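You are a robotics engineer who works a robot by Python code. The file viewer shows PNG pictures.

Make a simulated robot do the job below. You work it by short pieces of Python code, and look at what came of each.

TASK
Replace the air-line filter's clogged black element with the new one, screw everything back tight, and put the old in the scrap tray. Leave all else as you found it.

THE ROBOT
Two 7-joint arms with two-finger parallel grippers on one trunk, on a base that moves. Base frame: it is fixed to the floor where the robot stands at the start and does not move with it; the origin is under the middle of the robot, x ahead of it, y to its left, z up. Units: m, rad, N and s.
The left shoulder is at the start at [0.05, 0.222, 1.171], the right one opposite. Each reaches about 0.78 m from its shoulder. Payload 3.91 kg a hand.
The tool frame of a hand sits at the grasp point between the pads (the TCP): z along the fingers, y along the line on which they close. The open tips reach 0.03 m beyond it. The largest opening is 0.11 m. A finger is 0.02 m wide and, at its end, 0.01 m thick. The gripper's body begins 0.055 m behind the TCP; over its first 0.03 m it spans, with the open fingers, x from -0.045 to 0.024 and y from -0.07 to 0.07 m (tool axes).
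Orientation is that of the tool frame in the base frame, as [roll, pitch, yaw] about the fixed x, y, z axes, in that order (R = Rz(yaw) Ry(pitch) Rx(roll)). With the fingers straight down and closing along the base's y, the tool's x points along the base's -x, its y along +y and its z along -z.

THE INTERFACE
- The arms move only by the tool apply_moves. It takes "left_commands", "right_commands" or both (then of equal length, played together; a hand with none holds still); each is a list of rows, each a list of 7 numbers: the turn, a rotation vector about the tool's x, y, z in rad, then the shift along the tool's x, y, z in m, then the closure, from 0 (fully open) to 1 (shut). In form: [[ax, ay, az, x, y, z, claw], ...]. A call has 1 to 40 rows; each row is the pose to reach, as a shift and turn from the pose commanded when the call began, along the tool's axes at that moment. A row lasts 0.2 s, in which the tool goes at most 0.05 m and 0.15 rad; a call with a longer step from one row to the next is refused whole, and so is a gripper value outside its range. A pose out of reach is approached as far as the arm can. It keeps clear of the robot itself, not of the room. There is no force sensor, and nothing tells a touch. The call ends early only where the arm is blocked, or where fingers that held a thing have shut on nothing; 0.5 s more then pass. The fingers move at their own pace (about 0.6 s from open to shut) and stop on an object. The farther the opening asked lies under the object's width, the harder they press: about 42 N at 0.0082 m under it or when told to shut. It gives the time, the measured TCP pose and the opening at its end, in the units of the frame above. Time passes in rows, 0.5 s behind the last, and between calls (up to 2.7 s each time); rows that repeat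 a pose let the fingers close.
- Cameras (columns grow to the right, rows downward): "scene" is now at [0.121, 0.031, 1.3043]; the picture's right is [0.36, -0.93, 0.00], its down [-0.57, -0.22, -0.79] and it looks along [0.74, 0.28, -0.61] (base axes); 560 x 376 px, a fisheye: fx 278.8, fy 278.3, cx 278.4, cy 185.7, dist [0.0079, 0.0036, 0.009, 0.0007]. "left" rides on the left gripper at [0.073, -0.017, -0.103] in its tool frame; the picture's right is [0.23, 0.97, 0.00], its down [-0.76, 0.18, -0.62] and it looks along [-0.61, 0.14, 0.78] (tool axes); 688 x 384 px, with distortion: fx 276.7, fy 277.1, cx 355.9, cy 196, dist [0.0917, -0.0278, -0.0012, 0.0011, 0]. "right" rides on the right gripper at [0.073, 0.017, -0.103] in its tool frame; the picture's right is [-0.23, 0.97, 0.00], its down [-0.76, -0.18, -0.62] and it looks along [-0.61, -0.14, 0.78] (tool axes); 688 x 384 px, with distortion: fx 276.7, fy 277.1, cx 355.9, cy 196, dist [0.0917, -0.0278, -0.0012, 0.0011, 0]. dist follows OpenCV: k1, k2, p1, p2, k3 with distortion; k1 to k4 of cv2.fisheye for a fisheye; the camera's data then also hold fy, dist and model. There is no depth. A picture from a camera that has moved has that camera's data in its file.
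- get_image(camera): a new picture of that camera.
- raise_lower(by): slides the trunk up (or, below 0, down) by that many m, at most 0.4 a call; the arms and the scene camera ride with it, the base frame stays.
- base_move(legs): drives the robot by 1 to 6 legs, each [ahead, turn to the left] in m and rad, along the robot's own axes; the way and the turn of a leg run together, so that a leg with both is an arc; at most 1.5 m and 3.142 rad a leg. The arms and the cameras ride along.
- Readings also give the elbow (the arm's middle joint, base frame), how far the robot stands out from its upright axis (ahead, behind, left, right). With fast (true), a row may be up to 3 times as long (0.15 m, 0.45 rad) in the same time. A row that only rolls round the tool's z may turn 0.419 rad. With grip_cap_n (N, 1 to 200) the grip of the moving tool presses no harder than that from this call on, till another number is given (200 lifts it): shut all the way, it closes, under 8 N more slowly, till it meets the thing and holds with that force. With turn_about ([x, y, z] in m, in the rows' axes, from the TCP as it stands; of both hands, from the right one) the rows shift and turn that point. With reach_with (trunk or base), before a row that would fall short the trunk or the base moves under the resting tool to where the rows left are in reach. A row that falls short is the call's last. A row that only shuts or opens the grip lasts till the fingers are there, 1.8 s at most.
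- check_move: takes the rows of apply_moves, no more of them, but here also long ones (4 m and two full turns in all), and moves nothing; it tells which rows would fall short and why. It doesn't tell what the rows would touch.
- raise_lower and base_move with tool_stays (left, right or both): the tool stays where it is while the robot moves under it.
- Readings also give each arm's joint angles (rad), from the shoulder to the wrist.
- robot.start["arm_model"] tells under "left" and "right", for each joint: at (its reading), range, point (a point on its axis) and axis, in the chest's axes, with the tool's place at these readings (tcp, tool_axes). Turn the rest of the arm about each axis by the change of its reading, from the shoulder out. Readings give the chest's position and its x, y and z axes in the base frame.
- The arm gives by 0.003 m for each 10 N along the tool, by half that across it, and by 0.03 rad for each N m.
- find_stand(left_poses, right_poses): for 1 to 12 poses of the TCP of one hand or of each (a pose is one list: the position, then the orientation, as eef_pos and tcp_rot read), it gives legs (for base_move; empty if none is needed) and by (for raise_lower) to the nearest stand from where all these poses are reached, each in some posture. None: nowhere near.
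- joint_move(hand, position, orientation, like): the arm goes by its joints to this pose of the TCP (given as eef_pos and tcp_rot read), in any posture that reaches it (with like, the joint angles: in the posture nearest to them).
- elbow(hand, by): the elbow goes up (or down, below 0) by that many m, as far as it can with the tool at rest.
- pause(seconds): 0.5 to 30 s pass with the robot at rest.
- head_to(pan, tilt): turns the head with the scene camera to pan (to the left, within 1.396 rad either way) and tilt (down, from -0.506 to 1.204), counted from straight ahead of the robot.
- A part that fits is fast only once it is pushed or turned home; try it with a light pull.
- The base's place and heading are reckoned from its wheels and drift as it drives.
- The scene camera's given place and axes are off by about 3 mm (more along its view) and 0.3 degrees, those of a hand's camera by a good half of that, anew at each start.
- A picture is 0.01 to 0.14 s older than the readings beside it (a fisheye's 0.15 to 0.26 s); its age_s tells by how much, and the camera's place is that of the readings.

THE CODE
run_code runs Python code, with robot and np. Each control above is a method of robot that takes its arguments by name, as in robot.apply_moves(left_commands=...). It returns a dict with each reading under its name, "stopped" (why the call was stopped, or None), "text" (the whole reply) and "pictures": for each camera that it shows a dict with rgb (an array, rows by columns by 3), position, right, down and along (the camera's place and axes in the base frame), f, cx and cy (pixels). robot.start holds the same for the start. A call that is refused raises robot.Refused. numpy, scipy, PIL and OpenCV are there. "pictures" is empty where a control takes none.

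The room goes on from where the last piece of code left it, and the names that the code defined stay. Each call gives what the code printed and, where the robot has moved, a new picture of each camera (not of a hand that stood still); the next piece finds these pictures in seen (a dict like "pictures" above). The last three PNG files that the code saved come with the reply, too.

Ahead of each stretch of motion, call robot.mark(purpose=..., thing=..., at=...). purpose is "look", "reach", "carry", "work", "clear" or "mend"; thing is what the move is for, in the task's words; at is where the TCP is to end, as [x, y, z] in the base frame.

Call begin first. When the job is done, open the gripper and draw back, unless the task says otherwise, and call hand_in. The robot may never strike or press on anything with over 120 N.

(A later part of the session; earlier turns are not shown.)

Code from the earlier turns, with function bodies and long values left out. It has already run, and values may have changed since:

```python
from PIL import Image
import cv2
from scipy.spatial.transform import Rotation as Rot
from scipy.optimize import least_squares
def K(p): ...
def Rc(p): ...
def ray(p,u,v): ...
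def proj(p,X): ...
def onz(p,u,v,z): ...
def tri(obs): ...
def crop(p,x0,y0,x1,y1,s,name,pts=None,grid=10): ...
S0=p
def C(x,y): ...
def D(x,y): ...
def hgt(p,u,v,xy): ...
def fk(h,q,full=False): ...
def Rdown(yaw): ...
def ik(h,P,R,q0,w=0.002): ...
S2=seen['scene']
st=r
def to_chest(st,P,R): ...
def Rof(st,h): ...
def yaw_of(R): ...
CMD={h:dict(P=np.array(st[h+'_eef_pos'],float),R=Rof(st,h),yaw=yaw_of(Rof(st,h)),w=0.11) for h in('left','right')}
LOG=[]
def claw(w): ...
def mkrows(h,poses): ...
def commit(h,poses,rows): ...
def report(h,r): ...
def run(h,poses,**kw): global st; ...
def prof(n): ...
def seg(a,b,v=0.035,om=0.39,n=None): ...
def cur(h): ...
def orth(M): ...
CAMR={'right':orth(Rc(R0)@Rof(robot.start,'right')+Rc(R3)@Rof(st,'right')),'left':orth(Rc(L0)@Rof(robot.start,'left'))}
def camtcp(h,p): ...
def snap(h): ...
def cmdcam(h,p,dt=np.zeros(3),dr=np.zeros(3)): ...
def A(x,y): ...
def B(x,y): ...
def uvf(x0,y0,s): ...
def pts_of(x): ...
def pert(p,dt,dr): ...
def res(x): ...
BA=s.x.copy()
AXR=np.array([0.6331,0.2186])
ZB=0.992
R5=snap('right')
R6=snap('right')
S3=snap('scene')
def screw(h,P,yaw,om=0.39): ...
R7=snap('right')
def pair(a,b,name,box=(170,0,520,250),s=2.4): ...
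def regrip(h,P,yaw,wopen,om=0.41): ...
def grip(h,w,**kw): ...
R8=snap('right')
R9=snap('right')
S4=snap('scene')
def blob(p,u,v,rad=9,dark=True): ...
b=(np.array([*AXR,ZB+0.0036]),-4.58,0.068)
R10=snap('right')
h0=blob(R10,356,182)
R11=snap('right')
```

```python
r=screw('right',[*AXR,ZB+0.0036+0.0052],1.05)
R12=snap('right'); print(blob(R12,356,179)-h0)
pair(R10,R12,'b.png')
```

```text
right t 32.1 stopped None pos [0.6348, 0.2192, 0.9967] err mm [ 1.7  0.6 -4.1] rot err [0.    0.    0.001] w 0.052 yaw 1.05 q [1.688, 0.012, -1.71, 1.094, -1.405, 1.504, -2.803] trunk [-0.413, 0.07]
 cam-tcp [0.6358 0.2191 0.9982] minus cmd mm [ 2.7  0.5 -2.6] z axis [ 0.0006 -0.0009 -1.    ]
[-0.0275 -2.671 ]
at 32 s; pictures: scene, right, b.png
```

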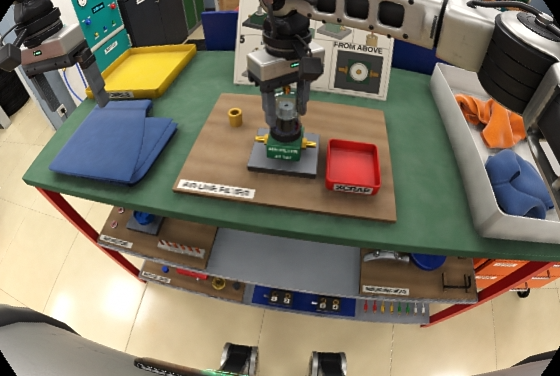

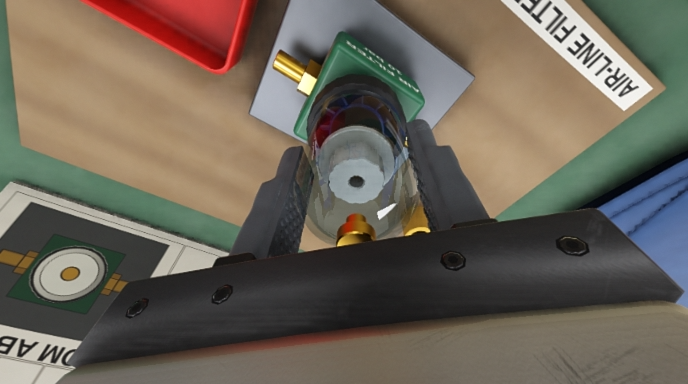

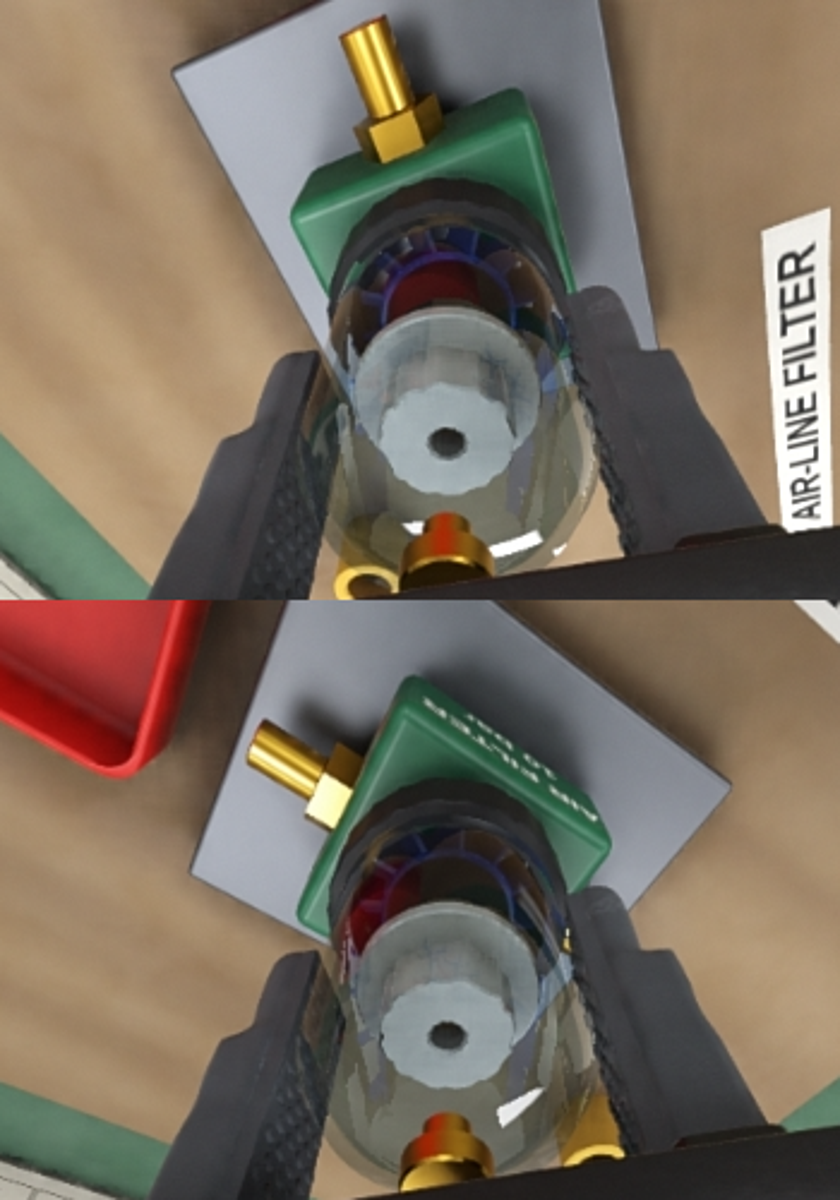

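```python
robot.mark(purpose='work',thing='filter bowl',at=[*AXR,ZB+0.01])
grip('right',0.068)
b=(np.array([*AXR,ZB+0.0054]),-4.58,0.068)
r=run('right',seg(cur('right'),b,om=0.41)+[(b[0],b[1],0.0)])
R13=snap('right'); h0=blob(R13,356,180); print(h0)
r=screw('right',[*AXR,ZB+0.0054+0.0045],-1.9)
R14=snap('right'); d=blob(R14,356,177)-h0; print(d)
if d[1]>-3.5:
    r=screw('right',[*AXR,ZB+0.0054+0.0052],1.05)
    R14=snap('right'); d=blob(R14,356,177)-h0; print(d)
pair(R13,R14,'b.png'); crop(snap('scene'),220,60,340,185,8,'a.png')
```

```text
right t 33.1 stopped None pos [0.6345, 0.2198, 1.0018] err mm [1.4 1.2 1. ] rot err [-0.001  0.     0.001] w 0.068 yaw 1.05 q [1.695, 0.009, -1.707, 1.089, -1.4, 1.511, -2.805] trunk [-0.413, 0.07]
right t 37.4 stopped None pos [0.6333, 0.2184, 0.9976] err mm [ 0.2 -0.2  0.2] rot err [ 0.004 -0.005 -0.006] w 0.0523 yaw -4.58 q [1.963, -0.094, -2.199, 1.103, -0.887, 1.222, 2.707] trunk [-0.413, 0.07]
 cam-tcp [0.6357 0.2187 0.9963] minus cmd mm [ 2.6  0.1 -1.1] z axis [ 0.0046  0.0012 -1.    ]
[355.9778 181.1614]
right t 39.4 stopped None pos [0.6329, 0.2195, 1.0013] err mm [-0.2  0.9 -0.6] rot err [0.003 0.002 0.002] w 0.0523 yaw -1.9 q [1.81, -0.009, -1.901, 1.103, -1.201, 1.395, 0.117] trunk [-0.413, 0.07]
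 cam-tcp [0.6331 0.2174 1.0017] minus cmd mm [ 0.  -1.2 -0.2] z axis [-0.002   0.0004 -1.    ]
[ 2.9878 -7.9048]
at 39 s; pictures: scene, right, b.png, a.png
```

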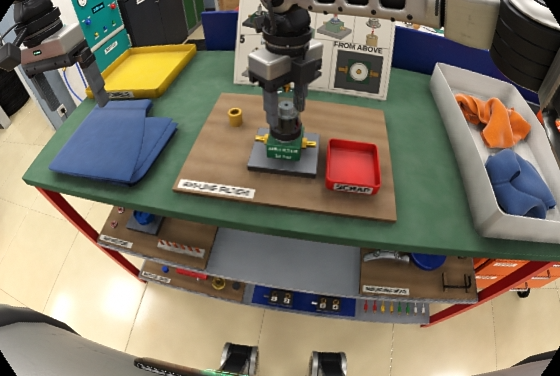

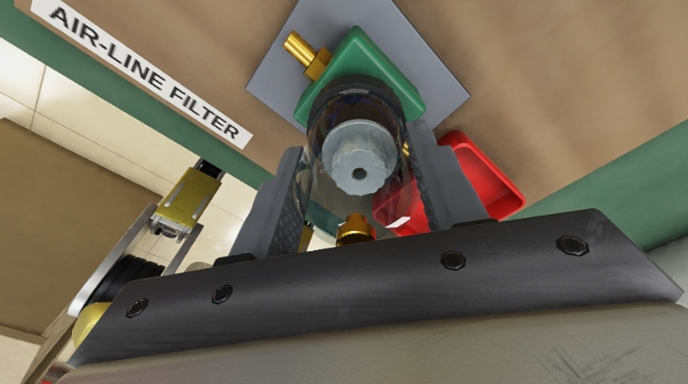

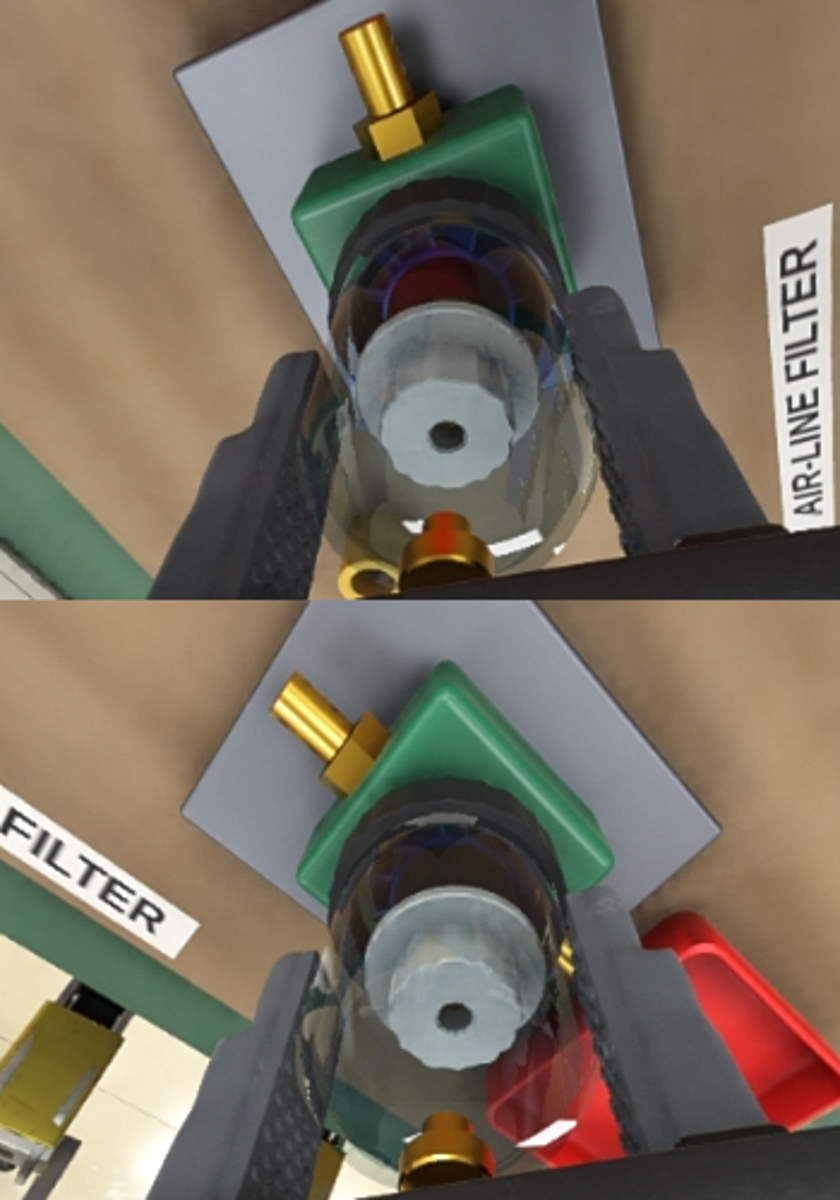

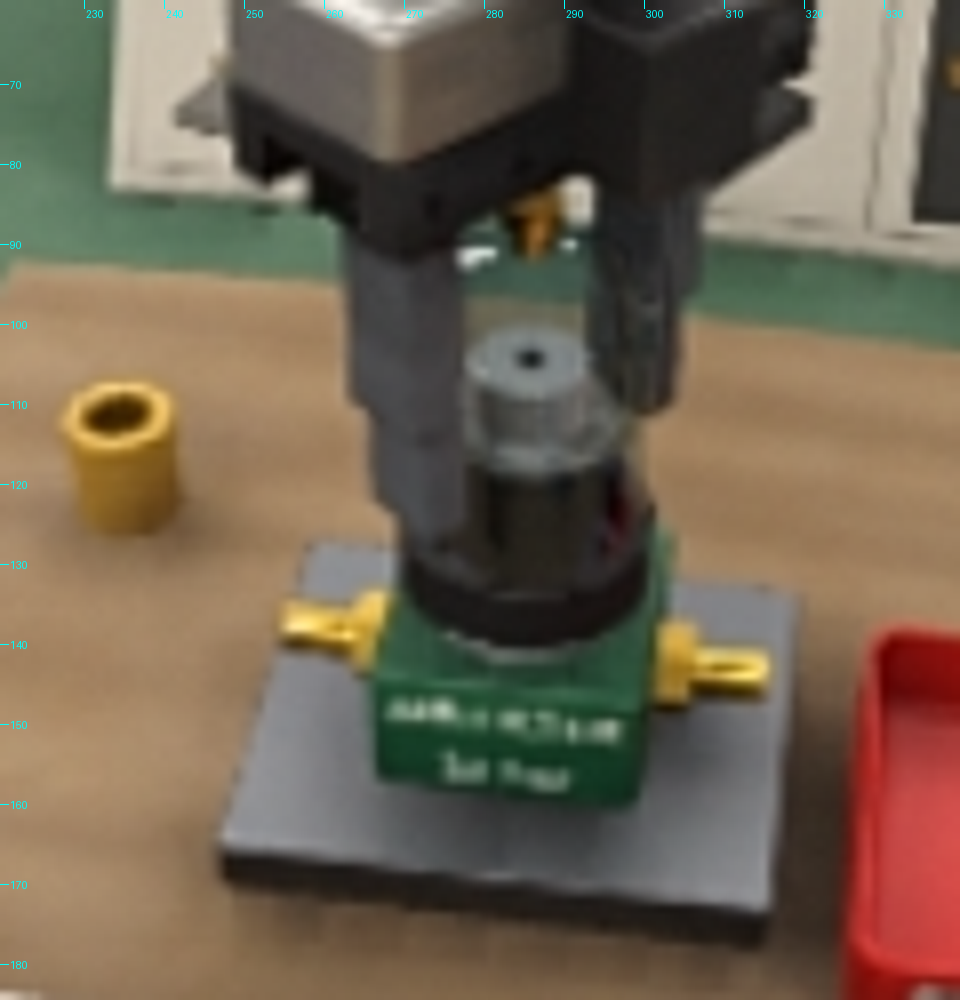

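```python
def avg(cam,n=6):
    ps=[robot.get_image(camera=cam)['pictures'][cam] for _ in range(n)]; p=dict(ps[0]); p['rgb']=np.mean([q['rgb'] for q in ps],0).round().astype(np.uint8)
    if cam!='scene': p['cmd']=cur(cam)
    return p
S5=avg('scene')
def shift(a,b,box,mode=cv2.MOTION_TRANSLATION):
    x0,y0,x1,y1=box; m=4
    A_=a['rgb'][y0:y1,x0:x1].mean(2).astype(np.float32);B_=b['rgb'][y0-m:y1+m,x0-m:x1+m].mean(2).astype(np.float32)
    W=np.array([[1,0,m],[0,1,m]],np.float32); cc,W=cv2.findTransformECC(A_,B_,W,mode,(3,200,1e-6),None,3); return (W[:,2]-m).round(2),round(cc,3)
BOX={'plate nl':(240,156,262,176),'plate nr':(300,162,322,183),'port r':(301,136,321,151),'port l':(249,131,267,146),'new':(222,102,247,130),'label':(175,175,260,200),'tray':(324,135,385,198)}
for S in (S3,S4,S5): print({k:shift(S2,S,b) for k,b in BOX.items()})
for p in (R5,R8,R10,R13): print(shift(R5,p,(228,18,262,48)),shift(R5,p,(475,80,530,130)))
crop(S5,220,60,340,185,8,'a.png')
```

```text
{'plate nl': (array([-0.14,  0.28], dtype=float32), 0.993), 'plate nr': (array([0.25, 0.38], dtype=float32), 0.997), 'port r': (array([0.19, 0.01], dtype=float32), 0.976), 'port l': (array([-0.1 ,  0.13], dtype=float32), 0.961), 'new': (array([0.18, 0.22], dtype=float32), 0.994), 'label': (array([-0.43,  0.25], dtype=float32), 0.977), 'tray': (array([0.27, 0.31], dtype=float32), 0.985)}
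{'plate nl': (array([-0.02,  0.11], dtype=float32), 0.996), 'plate nr': (array([0.47, 0.16], dtype=float32), 0.997), 'port r': (array([0.52, 0.  ], dtype=float32), 0.99), 'port l': (array([ 0.09, -0.1 ], dtype=float32), 0.979), 'new': (array([ 0.08, -0.13], dtype=float32), 0.995), 'label': (array([-0.28,  0.09], dtype=float32), 0.989), 'tray': (array([0.38, 0.07], dtype=float32), 0.989)}
{'plate nl': (array([0.32, 0.1 ], dtype=float32), 0.997), 'plate nr': (array([ 0.74, -0.29], dtype=float32), 0.996), 'port r': (array([ 0.69, -0.52], dtype=float32), 0.965), 'port l': (array([ 0.37, -0.12], dtype=float32), 0.984), 'new': (array([ 0.13, -0.06], dtype=float32), 0.996), 'label': (array([-0.24,  0.13], dtype=float32), 0.99), 'tray': (array([0.28, 0.15], dtype=float32), 0.988)}
(array([ 0.02, -0.03], dtype=float32), 1.0) (array([-0.  , -0.02], dtype=float32), 1.0)
(array([ 0.96, -1.22], dtype=float32), 0.999) (array([-1.03, -1.6 ], dtype=float32), 0.996)
(array([ 1.84, -0.66], dtype=float32), 0.999) (array([-0.59, -2.28], dtype=float32), 0.996)
(array([ 2.54, -0.46], dtype=float32), 0.998) (array([ 0.17, -3.88], dtype=float32), 0.997)
at 39 s; pictures: a.png
```

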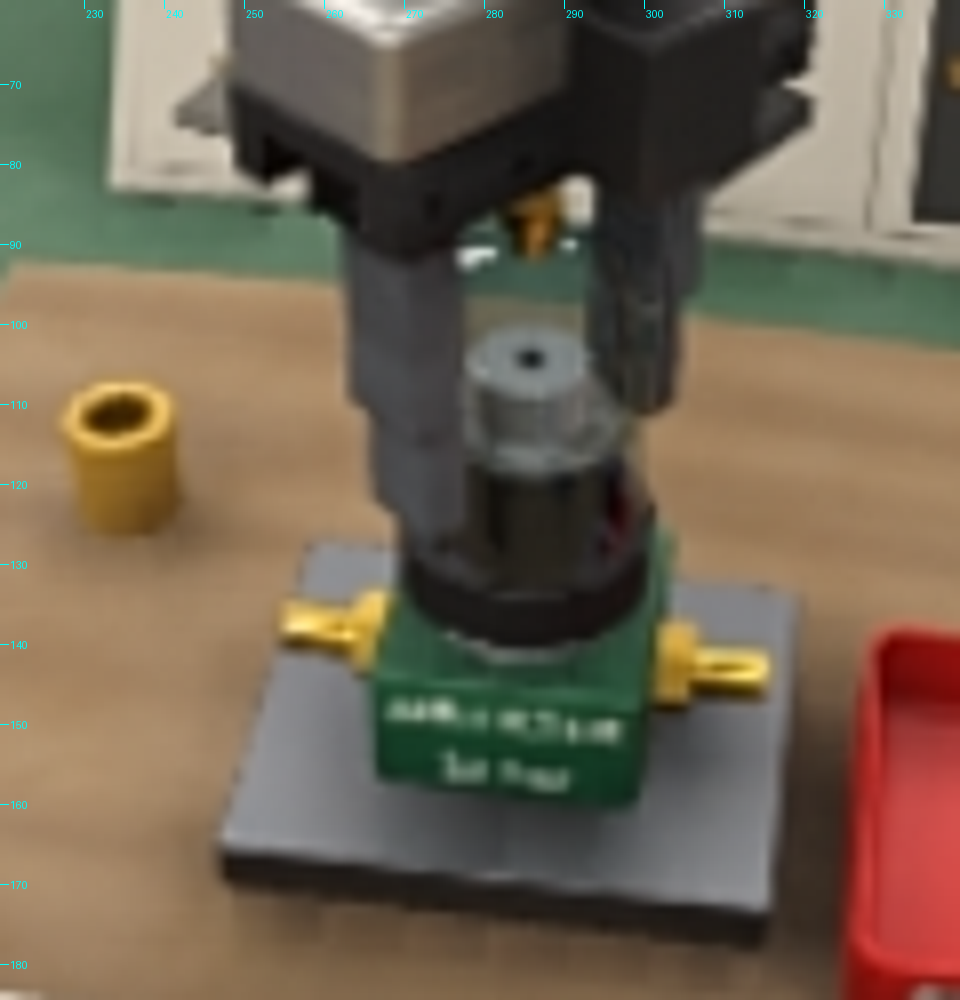

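```python
def rc(p): return cmdcam('right',p,BA[11:14],BA[14:17])
for p,v in ((R5,188),(R8,185),(R10,184),(R13,181),(R14,173)): print(onz(rc(p),*blob(p,357,v),0.9955))
print(np.mean([l[3] for l in LOG],0),np.mean([l[4] for l in LOG],0))
print(st['left_eef_pos'],st['left_tcp_rot'],st['left_joint angles'],st['chest position'])
qs=np.array([1.8,0.1,1.9,1.2,1.2,-1.4,0.]) 
for sg in ([1.8,0.1,1.9,1.2,1.2,-1.4,0.],[1.8,0.1,-1.9,1.2,1.2,-1.4,0.],[1.8,0.1,-1.9,1.2,-1.2,1.4,0.]):
    q,e=ik('left',*to_chest(st,[.634,.219,1.09],Rdown(0.3)),np.array(sg)); print(q,e,fk('left',q,True)[2][3])
```

```text
[0.6331 0.2193 0.9955]
[0.633  0.2189 0.9955]
[0.6331 0.2196 0.9955]
[0.6331 0.2194 0.9955]
[0.6347 0.2184 0.9955]
[ 0.0007 -0.0001 -0.0006] [ 0.0021 -0.0007 -0.0003]
[0.4423, 0.508, 1.0951] [3.142, -0.002, -2.818] [-0.497, 2.11, 0.543, 1.744, 2.03, -1.473, 0.424] [0.1689, 0.0252, 1.1699]
[ 1.6452 -0.4014  2.5656  0.0349  2.8623 -2.0071  0.1348] 0.2292263243179535 [0.3287 0.116  0.0039]
[ 1.8161  0.2264 -1.5812  1.2322  1.7821 -1.6915  0.9961] 1.2074462573007577e-05 [0.3358 0.2696 0.0712]
[ 1.9733  0.2042 -1.8403  1.2309 -1.1398  1.5397 -2.1966] 3.405067594730916e-06 [0.3239 0.2637 0.1107]
at 39 s; pictures: none, as the robot has not moved
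```

```python
from scipy.interpolate import PchipInterpolator
def path(start,wps,v=0.035,om=0.3,smooth=1):
    # wps: (P,yaw,w[,speed]); one flowing path, eased at both ends, corners rounded
    K_=[np.r_[start[0],start[1],start[2]]];T=[0]
    for w in wps:
        k=np.r_[w[0],w[1],w[2]]; vv=w[3] if len(w)>3 else v
        T.append(T[-1]+max(np.linalg.norm(k[:3]-K_[-1][:3])/vv,abs(k[3]-K_[-1][3])/om,0.3));K_.append(k)
    K_=np.array(K_);n=int(np.ceil(T[-1]))+1
    X=np.array([np.interp(prof(n)*T[-1],T,K_[:,j]) for j in range(5)]).T
    X=np.vstack([K_[0],X])
    for _ in range(smooth): X[1:-1]=0.25*X[:-2]+0.5*X[1:-1]+0.25*X[2:]
    return [(x[:3].copy(),x[3],x[4]) for x in X[1:]]
AXR=np.array([0.6345,0.2181])
PARK=[0.64,-0.15,1.095]
robot.mark(purpose='carry',thing='filter bowl',at=PARK)
ps=path(cur('right'),[([*AXR,1.01],-1.9,0,0.008),([*AXR,1.095],-1.9,0,0.022),(PARK,1.05,0)],om=0.35)
print(np.array([np.r_[a,b] for a,b,c in ps]))
r=run('right',ps,fast=True)
S6=avg('scene'); crop(S6,220,80,330,185,10,'a.png')
```

```text
[[ 0.6338  0.2184  1.0081 -1.9   ]
 [ 0.6343  0.2182  1.0211 -1.9   ]
 [ 0.6345  0.2181  1.0403 -1.9   ]
 [ 0.6345  0.2181  1.0615 -1.9   ]
 [ 0.6346  0.2146  1.0805 -1.8716]
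 [ 0.6348  0.1991  1.0919 -1.7474]
 [ 0.6352  0.1702  1.095  -1.5164]
 [ 0.6357  0.1365  1.095  -1.2462]
 [ 0.6362  0.1028  1.095  -0.9761]
 [ 0.6367  0.0691  1.095  -0.7059]
 [ 0.6372  0.0354  1.095  -0.4358]
 [ 0.6377  0.0017  1.095  -0.1657]
 [ 0.6382 -0.032   1.095   0.1045]
 [ 0.6387 -0.0657  1.095   0.3746]
 [ 0.6392 -0.0994  1.095   0.6448]
 [ 0.6397 -0.1289  1.095   0.8812]
 [ 0.64   -0.15    1.095   1.05  ]]
right t 43.4 stopped None pos [0.6399, -0.1403, 1.0937] err mm [-0.1  9.7 -1.3] rot err [ 0.005  0.002 -0.082] w 0.0523 yaw 1.05 q [1.717, 1.154, -1.367, 1.901, -1.393, 1.871, -3.007] trunk [-0.413, 0.07]
at 43 s; pictures: scene, right, a.png
```

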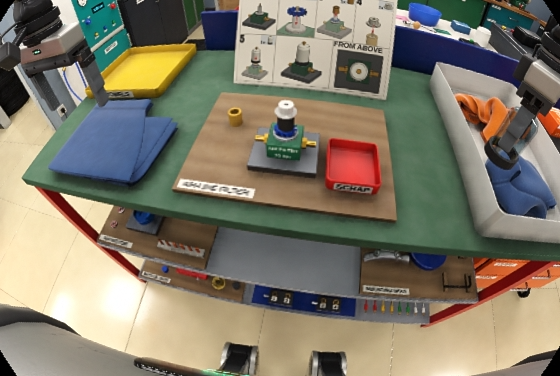

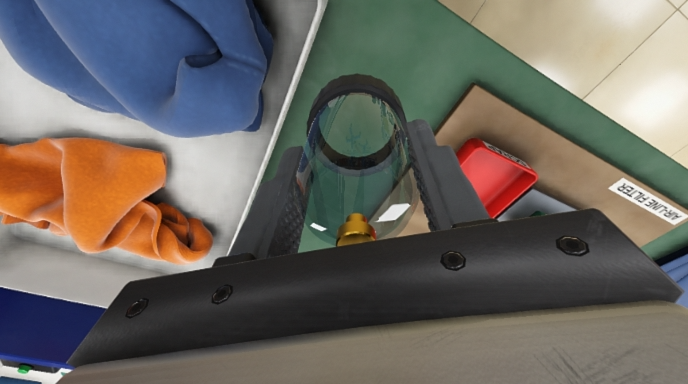

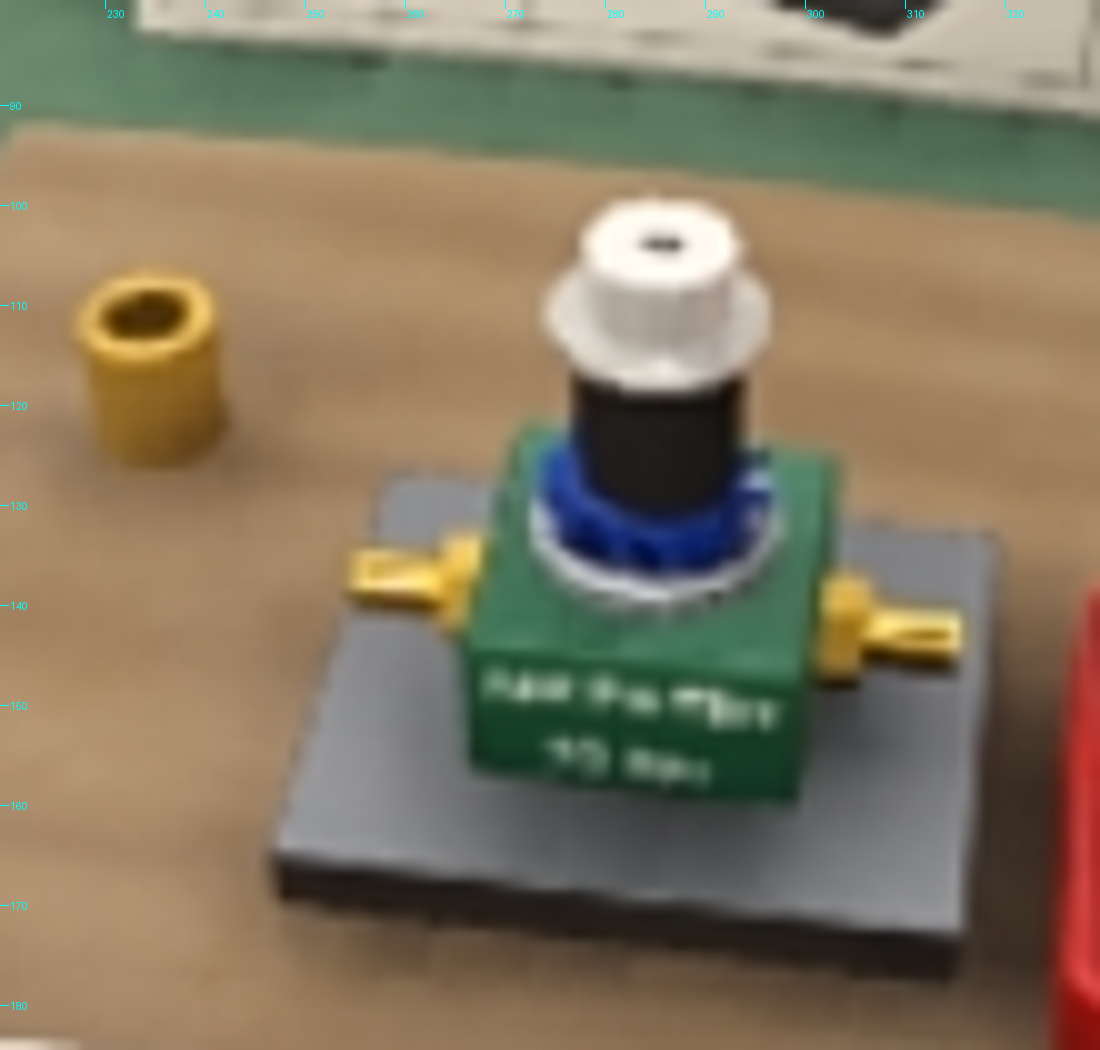

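```python
print(r['text'])
q0=np.array(st['left_joint angles'])
Cx=np.array(st['chest axes']).T;Cp=np.array(st['chest position'])
for like in ([1.8,0.2,-1.58,1.2,1.78,-1.7,0.4],[2.1,0.2,-2.0,1.2,2.2,-1.5,0.4]):
    q1,e=ik('left',*to_chest(st,[.634,.219,1.10],Rdown(-0.3)),np.array(like)); print(q1,e)
    for s_ in np.linspace(0,1,9):
        T,Rt,pts=fk('left',q0+(q1-q0)*s_,True); print((Cx@T+Cp).round(3),(Cx@Rt[:,2]).round(2),(Cx@pts[3]+Cp).round(2))
print(hgt(S0,243,53,[.87,.45]),hgt(S0,367,58,[.97,.06]))
```

```text
time: 43.4
left_eef_pos: [0.4423, 0.5079, 1.0953]
left_tcp_rot: [3.142, 0.0, -2.818]
left_grip_width: 0.11
left_joint angles: [-0.499, 2.11, 0.543, 1.744, 2.028, -1.471, 0.424]
left_elbow: [0.1545, 0.5219, 1.3032]
right_eef_pos: [0.6399, -0.1403, 1.0937]
right_tcp_rot: [3.139, 0.002, -2.174]
right_grip_width: 0.0523
right_joint angles: [1.717, 1.154, -1.367, 1.901, -1.393, 1.871, -3.007]
right_elbow: [0.5009, -0.3773, 1.1989]
right hand out of reach, approached as far as the arm can: row 17 (row 17: joint 7 at its end (1 is at the shoulder); short by 0.01 m and 0.07 rad)
right joints allow a turn about the tool's z of: [5.934, 0.0]
trunk travel left (down, up): [-0.413, 0.07]
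robot x, y, heading: [0.1693, 0.0261, 0.322]
stands out: [0.457, 0.293, 0.544, 0.552]
chest position: [0.1689, 0.0252, 1.1704]
chest axes: [[0.9488, 0.3158, 0.0], [-0.3158, 0.9488, -0.0001], [0.0, 0.0001, 1.0]]
head pan, tilt: [0.098, 0.92]
[ 1.8269  0.2211 -1.5666  1.2176  1.7856 -1.7128  0.3912] 9.313352969309989e-07
[0.443 0.507 1.095] [ 0.  0. -1.] [0.15 0.52 1.3 ]
[0.397 0.569 1.085] [ 0.11 -0.11 -0.99] [0.09 0.53 1.26]
[0.38  0.586 1.043] [ 0.21 -0.27 -0.94] [0.07 0.54 1.19]
[0.407 0.561 0.996] [ 0.26 -0.45 -0.86] [0.09 0.54 1.13]
[0.466 0.503 0.972] [ 0.23 -0.59 -0.78] [0.15 0.54 1.08]
[0.533 0.423 0.98 ] [ 0.12 -0.65 -0.75] [0.23 0.52 1.07]
[0.585 0.339 1.011] [-0.01 -0.57 -0.82] [0.31 0.49 1.1 ]
[0.617 0.266 1.053] [-0.06 -0.35 -0.93] [0.37 0.45 1.17]
[0.634 0.219 1.1  ] [-0. -0. -1.] [0.4  0.39 1.25]
[ 2.0883  0.1644 -2.0074  1.2177  2.1685 -1.4634  0.2843] 1.357271374048792e-06
[0.443 0.507 1.095] [ 0.  0. -1.] [0.15 0.52 1.3 ]
[0.397 0.564 1.079] [ 0.13 -0.16 -0.98] [0.09 0.53 1.26]
[0.389 0.57  1.033] [ 0.26 -0.36 -0.89] [0.07 0.54 1.19]
[0.428 0.53  0.99 ] [ 0.31 -0.56 -0.77] [0.1  0.54 1.12]
[0.495 0.455 0.977] [ 0.24 -0.71 -0.66] [0.17 0.54 1.08]
[0.556 0.363 0.994] [ 0.09 -0.76 -0.64] [0.25 0.52 1.09]
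[0.593 0.279 1.024] [-0.06 -0.66 -0.75] [0.33 0.49 1.14]
[0.614 0.227 1.056] [-0.1  -0.39 -0.92] [0.38 0.43 1.22]
[0.634 0.219 1.1  ] [-0. -0. -1.] [0.38 0.36 1.31]
[0.8783 0.4345 1.1537] [0.969  0.0781 1.1567]
at 43 s; pictures: none, as the robot has not moved
```

```python
CMD['left']=dict(P=np.array([0.4423,0.5082,1.0952]),R=Rdown(np.pi-2.818),yaw=np.pi-2.818,w=0.11)
ps=seg(cur('left'),([.634,.219,1.11],-0.3,0.06),om=0.14)
print(robot.check_move(left_commands=mkrows('left',ps))['text'])
```

```text
left hand would fall short: row 8, 9, 10, 11 (row 8: joint 1, 2 at its end (1 is at the shoulder); short by 0.028 m and 0.052 rad; another posture of the arm reaches the last pose; with reach_with the robot looks for a place from which the rows are in reach)
at 43 s; pictures: scene
```

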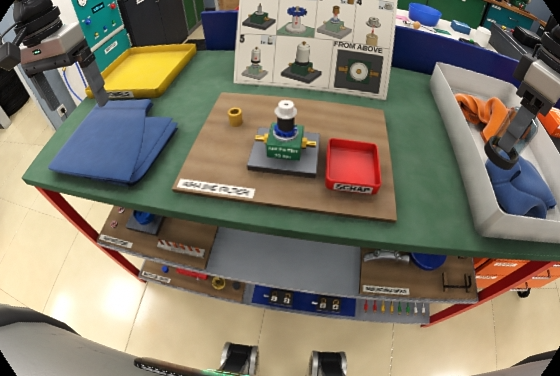

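```python
def eul(yaw): return [float(a) for a in Rot.from_matrix(Rdown(yaw)).as_euler('xyz')]
robot.mark(purpose='reach',thing='element nut',at=[0.635,0.2185,1.012])
try:
    r=robot.joint_move(hand='left',position=[0.635,0.2185,1.11],orientation=eul(-0.3),like=[1.83,0.22,-1.57,1.22,1.79,-1.71,0.39]); st=r
    CMD['left']=dict(P=np.array([0.635,0.2185,1.11]),R=Rdown(-0.3),yaw=-0.3,w=0.11,flat=True); print(r['text']); report('left',r)
    L3=snap('left'); crop(L3,270,0,420,135,8,'a.png')
except robot.Refused as e: print(e)
```

```text
time: 48.2
left_eef_pos: [0.6365, 0.2178, 1.1101]
left_tcp_rot: [-3.139, 0.0, 2.841]
left_grip_width: 0.11
left_joint angles: [1.813, 0.204, -1.513, 1.187, 1.756, -1.758, 0.386]
left_elbow: [0.4046, 0.384, 1.2419]
right_eef_pos: [0.64, -0.1403, 1.0938]
right_tcp_rot: [3.137, 0.0, -2.174]
right_grip_width: 0.0523
right_joint angles: [1.721, 1.152, -1.367, 1.901, -1.393, 1.871, -3.007]
right_elbow: [0.5009, -0.3759, 1.1959]
trunk travel left (down, up): [-0.413, 0.07]
robot x, y, heading: [0.1693, 0.0261, 0.322]
stands out: [0.556, 0.293, 0.326, 0.552]
chest position: [0.1693, 0.0261, 1.1704]
chest axes: [[0.9488, 0.3158, -0.0001], [-0.3158, 0.9488, 0.0001], [0.0001, -0.0001, 1.0]]
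head pan, tilt: [0.098, 0.92]
left t 48.2 stopped None pos [0.6365, 0.2178, 1.1101] err mm [ 1.5 -0.7  0.1] rot err [-0.002  0.001 -0.001] w 0.11 yaw -0.3 q [1.813, 0.204, -1.513, 1.187, 1.756, -1.758, 0.386] trunk [-0.413, 0.07]
 cam-tcp [0.6365 0.2168 1.1093] minus cmd mm [ 1.5 -1.7 -0.7] z axis [-0.003  -0.0034 -1.    ]
at 48 s; pictures: scene, left, a.png
```

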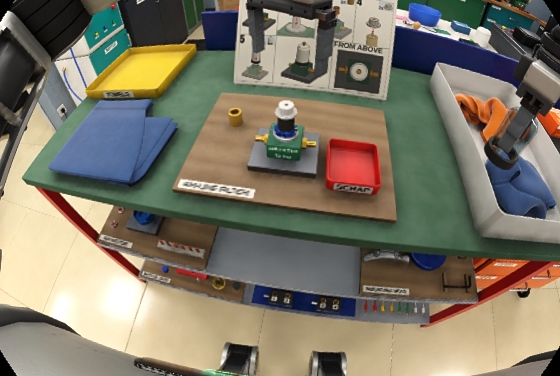

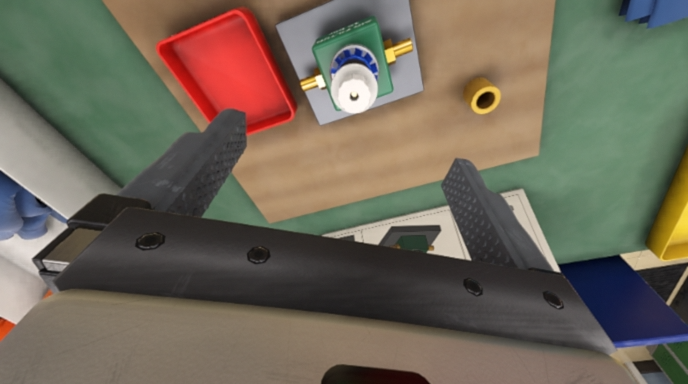

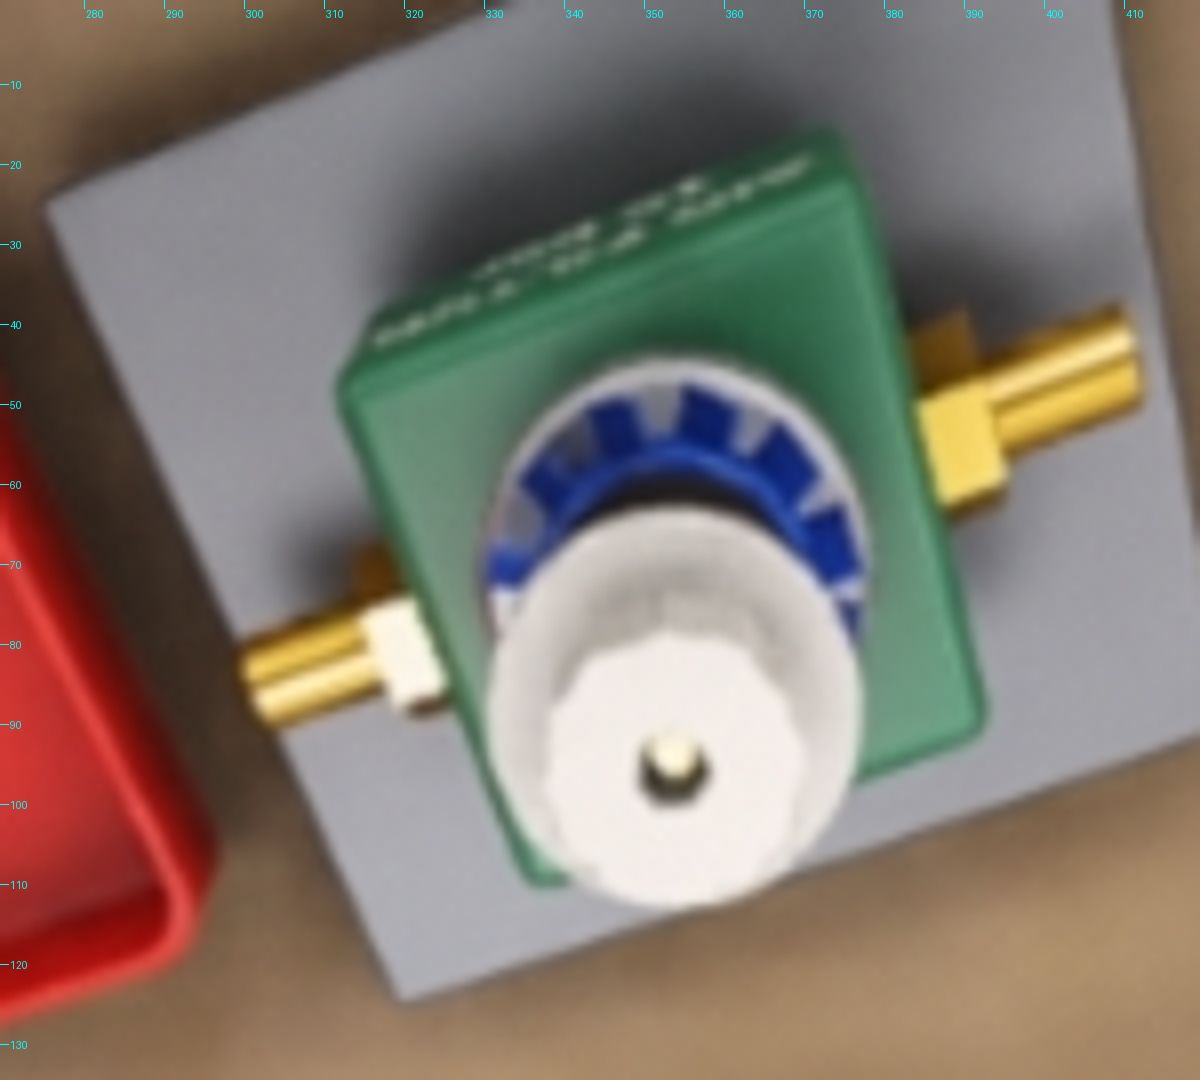

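```python
L3=avg('left')
r=run('left',seg(cur('left'),([0.635,0.2185,1.035],-3.44,0.045),om=0.39),fast=True)
L4=snap('left');L4=avg('left')
crop(L4,270,40,440,190,7,'a.png'); crop(L3,400,60,520,130,8,'b.png'); crop(L4,220,0,480,200,5,'c.png')
```

```text
left t 50.7 stopped None pos [0.6369, 0.2199, 1.0341] err mm [ 1.9  1.4 -0.9] rot err [-0.002  0.003 -0.001] w 0.0457 yaw -3.44 q [1.642, 0.239, -1.496, 1.276, 1.614, -1.677, -2.719] trunk [-0.413, 0.07]
 cam-tcp [0.636  0.219  1.0362] minus cmd mm [1.  0.5 1.2] z axis [ 0.0012 -0.0006 -1.    ]
at 51 s; pictures: scene, left, a.png, b.png, c.png
```

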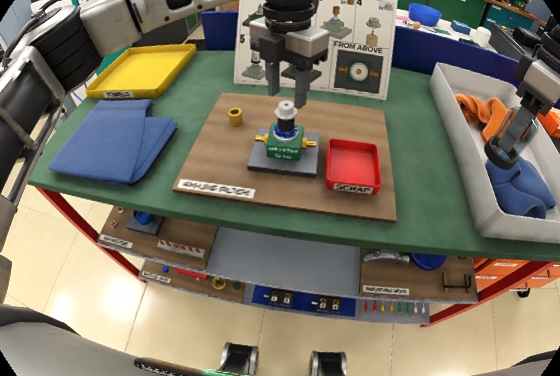

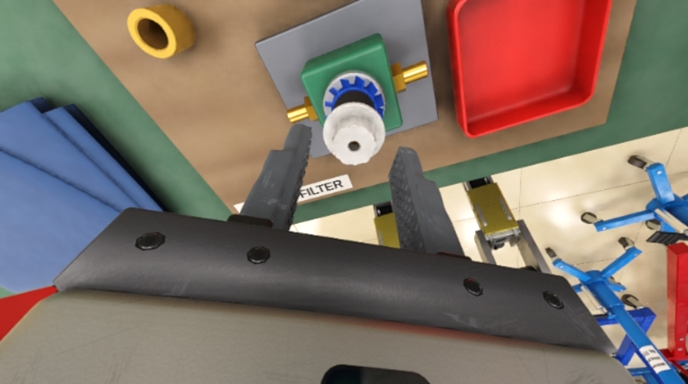

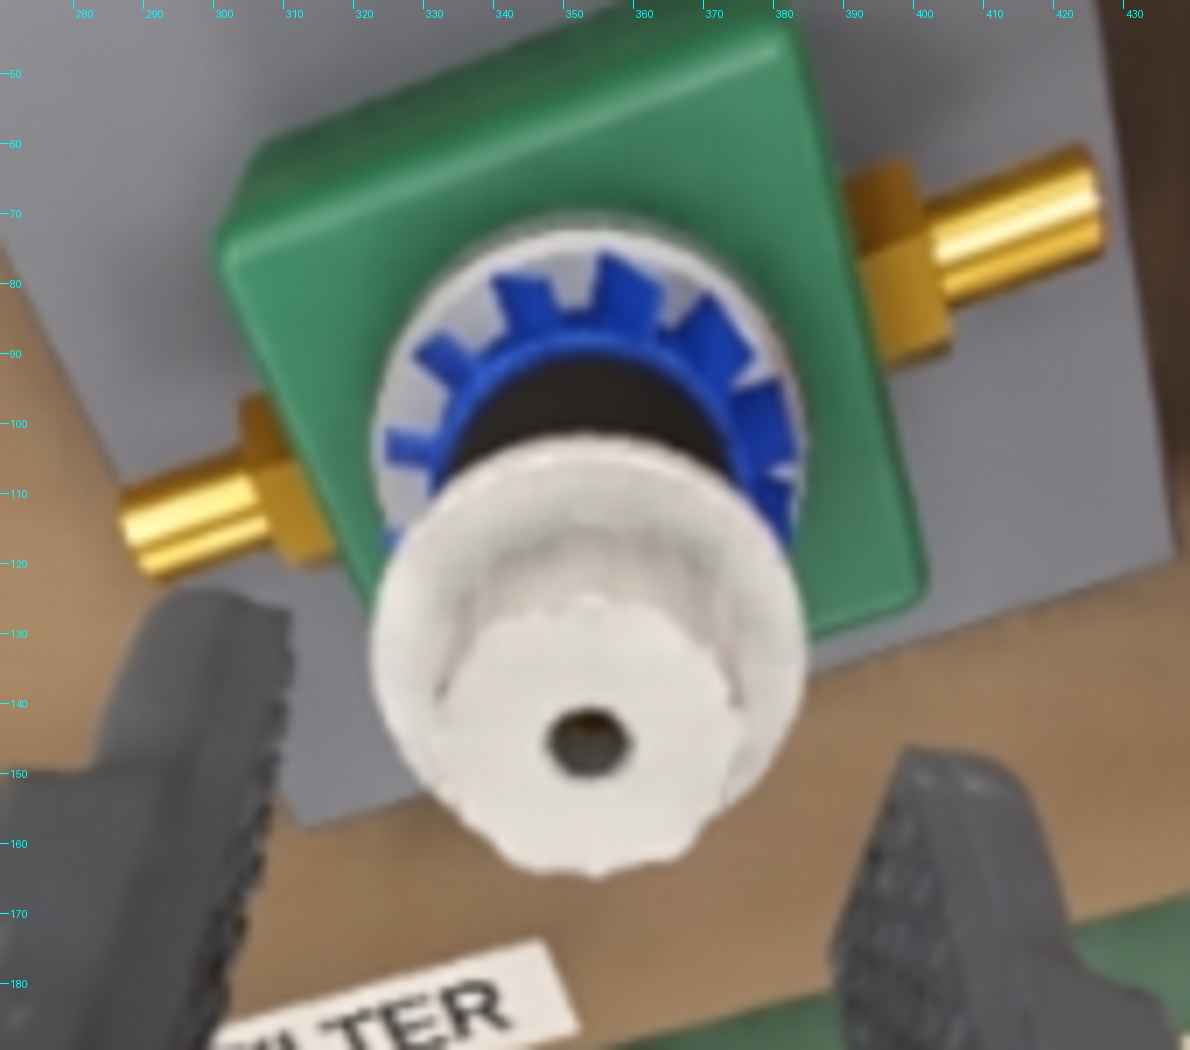

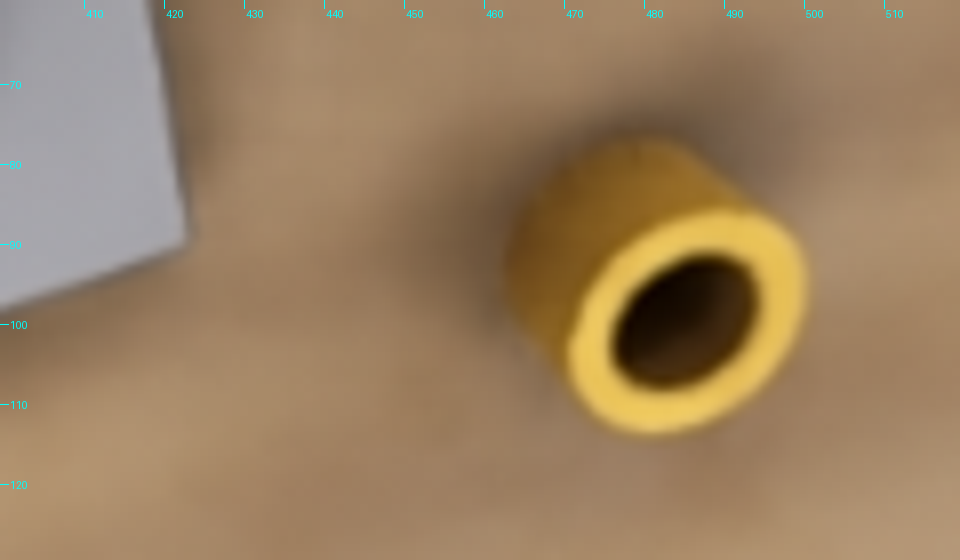

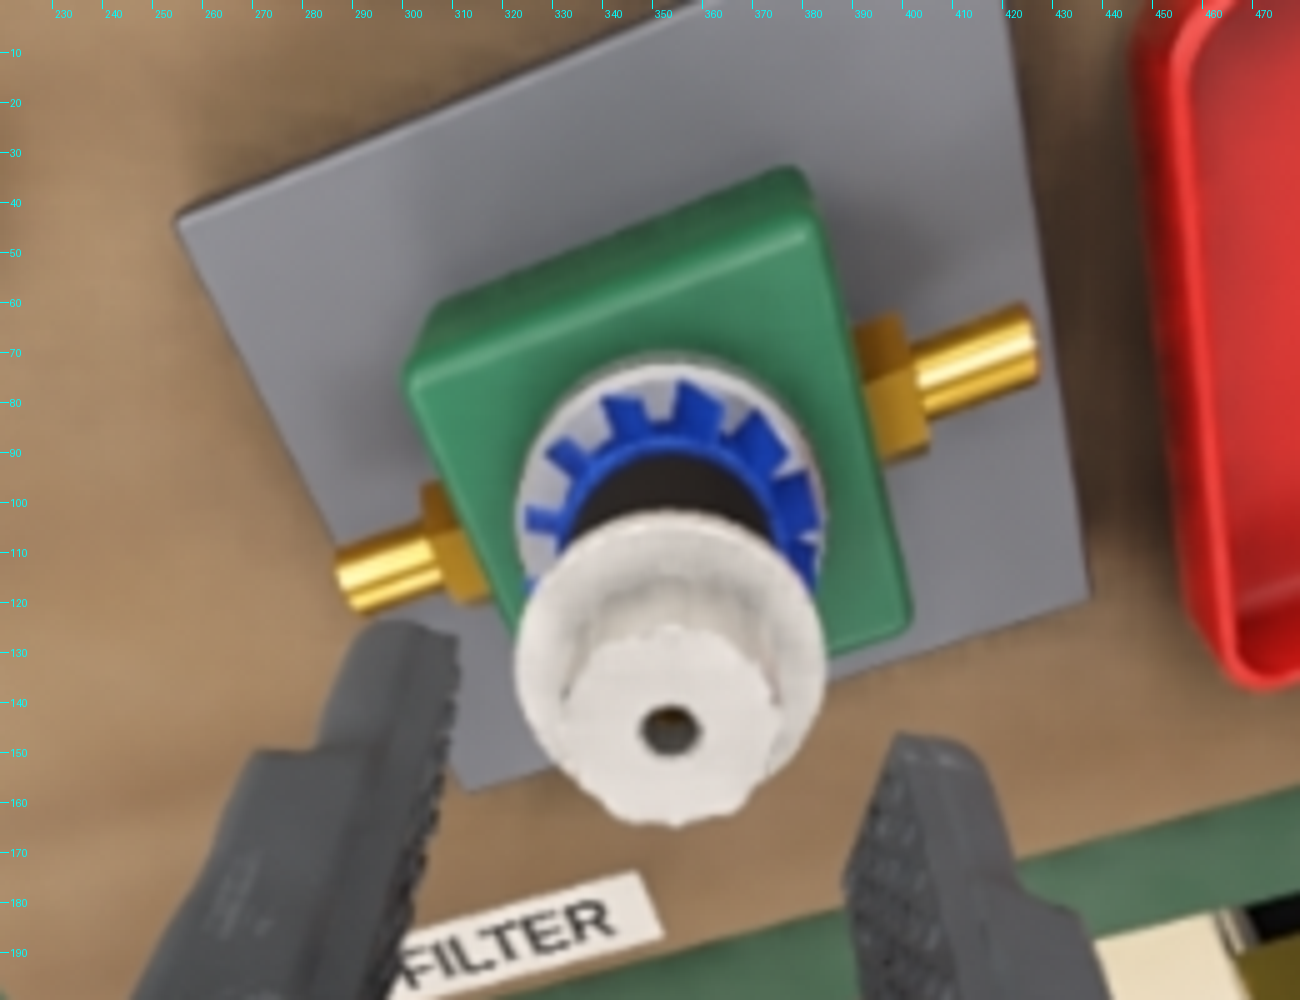

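```python
u3=uvf(270,0,8);u3b=uvf(400,60,8);u4=uvf(270,40,7);u4c=uvf(220,0,5)
crop(L4,110,0,210,70,10,'a.png')
n4=blob(L4,152,33,rad=19); print(n4)
OBL=[('hole',L3,u3(675,770)),('hole',L4,u4(589,743)),('nr',L3,u3(44,207)),('nr',L4,u4c(1091,596)),('fr',L3,u3(401,1004)),('fl',L3,u3b(191,243)),('fl',L4,u4c(174,219)),('nl',L4,u4c(467,794)),('new',L3,u3b(686,322)),('new',L4,n4)]
def resl(x):
    P=pts_of(x); out=[]
    cams={id(p):pert(cmdcam('left',p,x[11:14],x[14:17]),x[17+6*i:20+6*i],x[20+6*i:23+6*i]) for i,p in enumerate((L3,L4))}
    for n,p,uv in OBL: out+=list((proj(cams[id(p)],P[n])[0]-uv)/(0.4 if n!='new' else 1))
    out+=list(CAMR['left']@x[11:14]/[.0015,.0015,.003])+list(x[14:17]/.003)+[(x[2]-BA[2])/.002,(x[3]-BA[3])/.0022,(x[6]-BA[6])/.0005,(x[7]-BA[7])/.0005]
    for i in range(2): out+=list(x[17+6*i:20+6*i]/.0004)+list(x[20+6*i:23+6*i]/.002)
    return np.array(out)
s=least_squares(resl,np.r_[BA[:11],np.zeros(18)],x_scale=0.001); sd=np.sqrt(np.diag(np.linalg.inv(s.jac.T@s.jac)))
print(s.x[:17],sd[:17],s.x[17:],s.fun.round(1),sep='\n'); BL=s.x.copy()
def lc(p): return cmdcam('left',p,BL[11:14],BL[14:17])
def circ(c,r,z,n=48): a=np.linspace(0,2*np.pi,n,endpoint=False); return np.c_[c[0]+r*np.cos(a),c[1]+r*np.sin(a),np.full(n,z)]
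c=lc(L4); ax=onz(c,*u4(589,743),BL[3]); print(ax)
P_=np.vstack([circ(ax,.003,BL[3],16),circ(ax,.012,BL[3]),circ(ax,.012,BL[3]-.014),circ(ax,.019,BL[3]-.018),circ(ax,.0235,.931),[c['cmd'][0]+Rdown(c['cmd'][1])@np.array([x,y*.0228,z]) for x in(-.01,0,.01) for y in(-1,1) for z in np.arange(0,0.031,0.005)]])
crop(L4,270,40,440,190,7,'b.png',pts=proj(c,P_))
```

```text
[152.3981  33.4534]
[ 0.6338  0.2185  1.0283  0.9951  0.8876  0.2617  0.0545  0.0645  0.6814
  0.3601  0.9029  0.0017  0.0004 -0.0014 -0.002  -0.0004  0.    ]
[0.0005 0.0004 0.002  0.0016 0.002  0.004  0.0003 0.0004 0.0009 0.0016
 0.003  0.0009 0.0006 0.0017 0.0027 0.0023 0.0026]
[-0.      0.      0.0001 -0.0008  0.0002  0.0003  0.     -0.     -0.0001
 -0.0001 -0.0004 -0.0003]
[ 0.3  0.7 -0.  -0.3 -0.7 -0.7  0.2  0.4  0.5  0.5 -0.  -0.3  0.1  0.5
 -0.2 -0.8 -0.  -0.  -0.   0.   0.5 -0.2 -0.7 -0.7 -0.1  0.   0.  -0.2
 -0.5 -0.4 -0.   0.1  0.4 -0.4  0.1  0.2  0.  -0.1 -0.3 -0.  -0.2 -0.2]
[0.6336 0.2186 0.9951]
at 51 s; pictures: a.png, b.png
```

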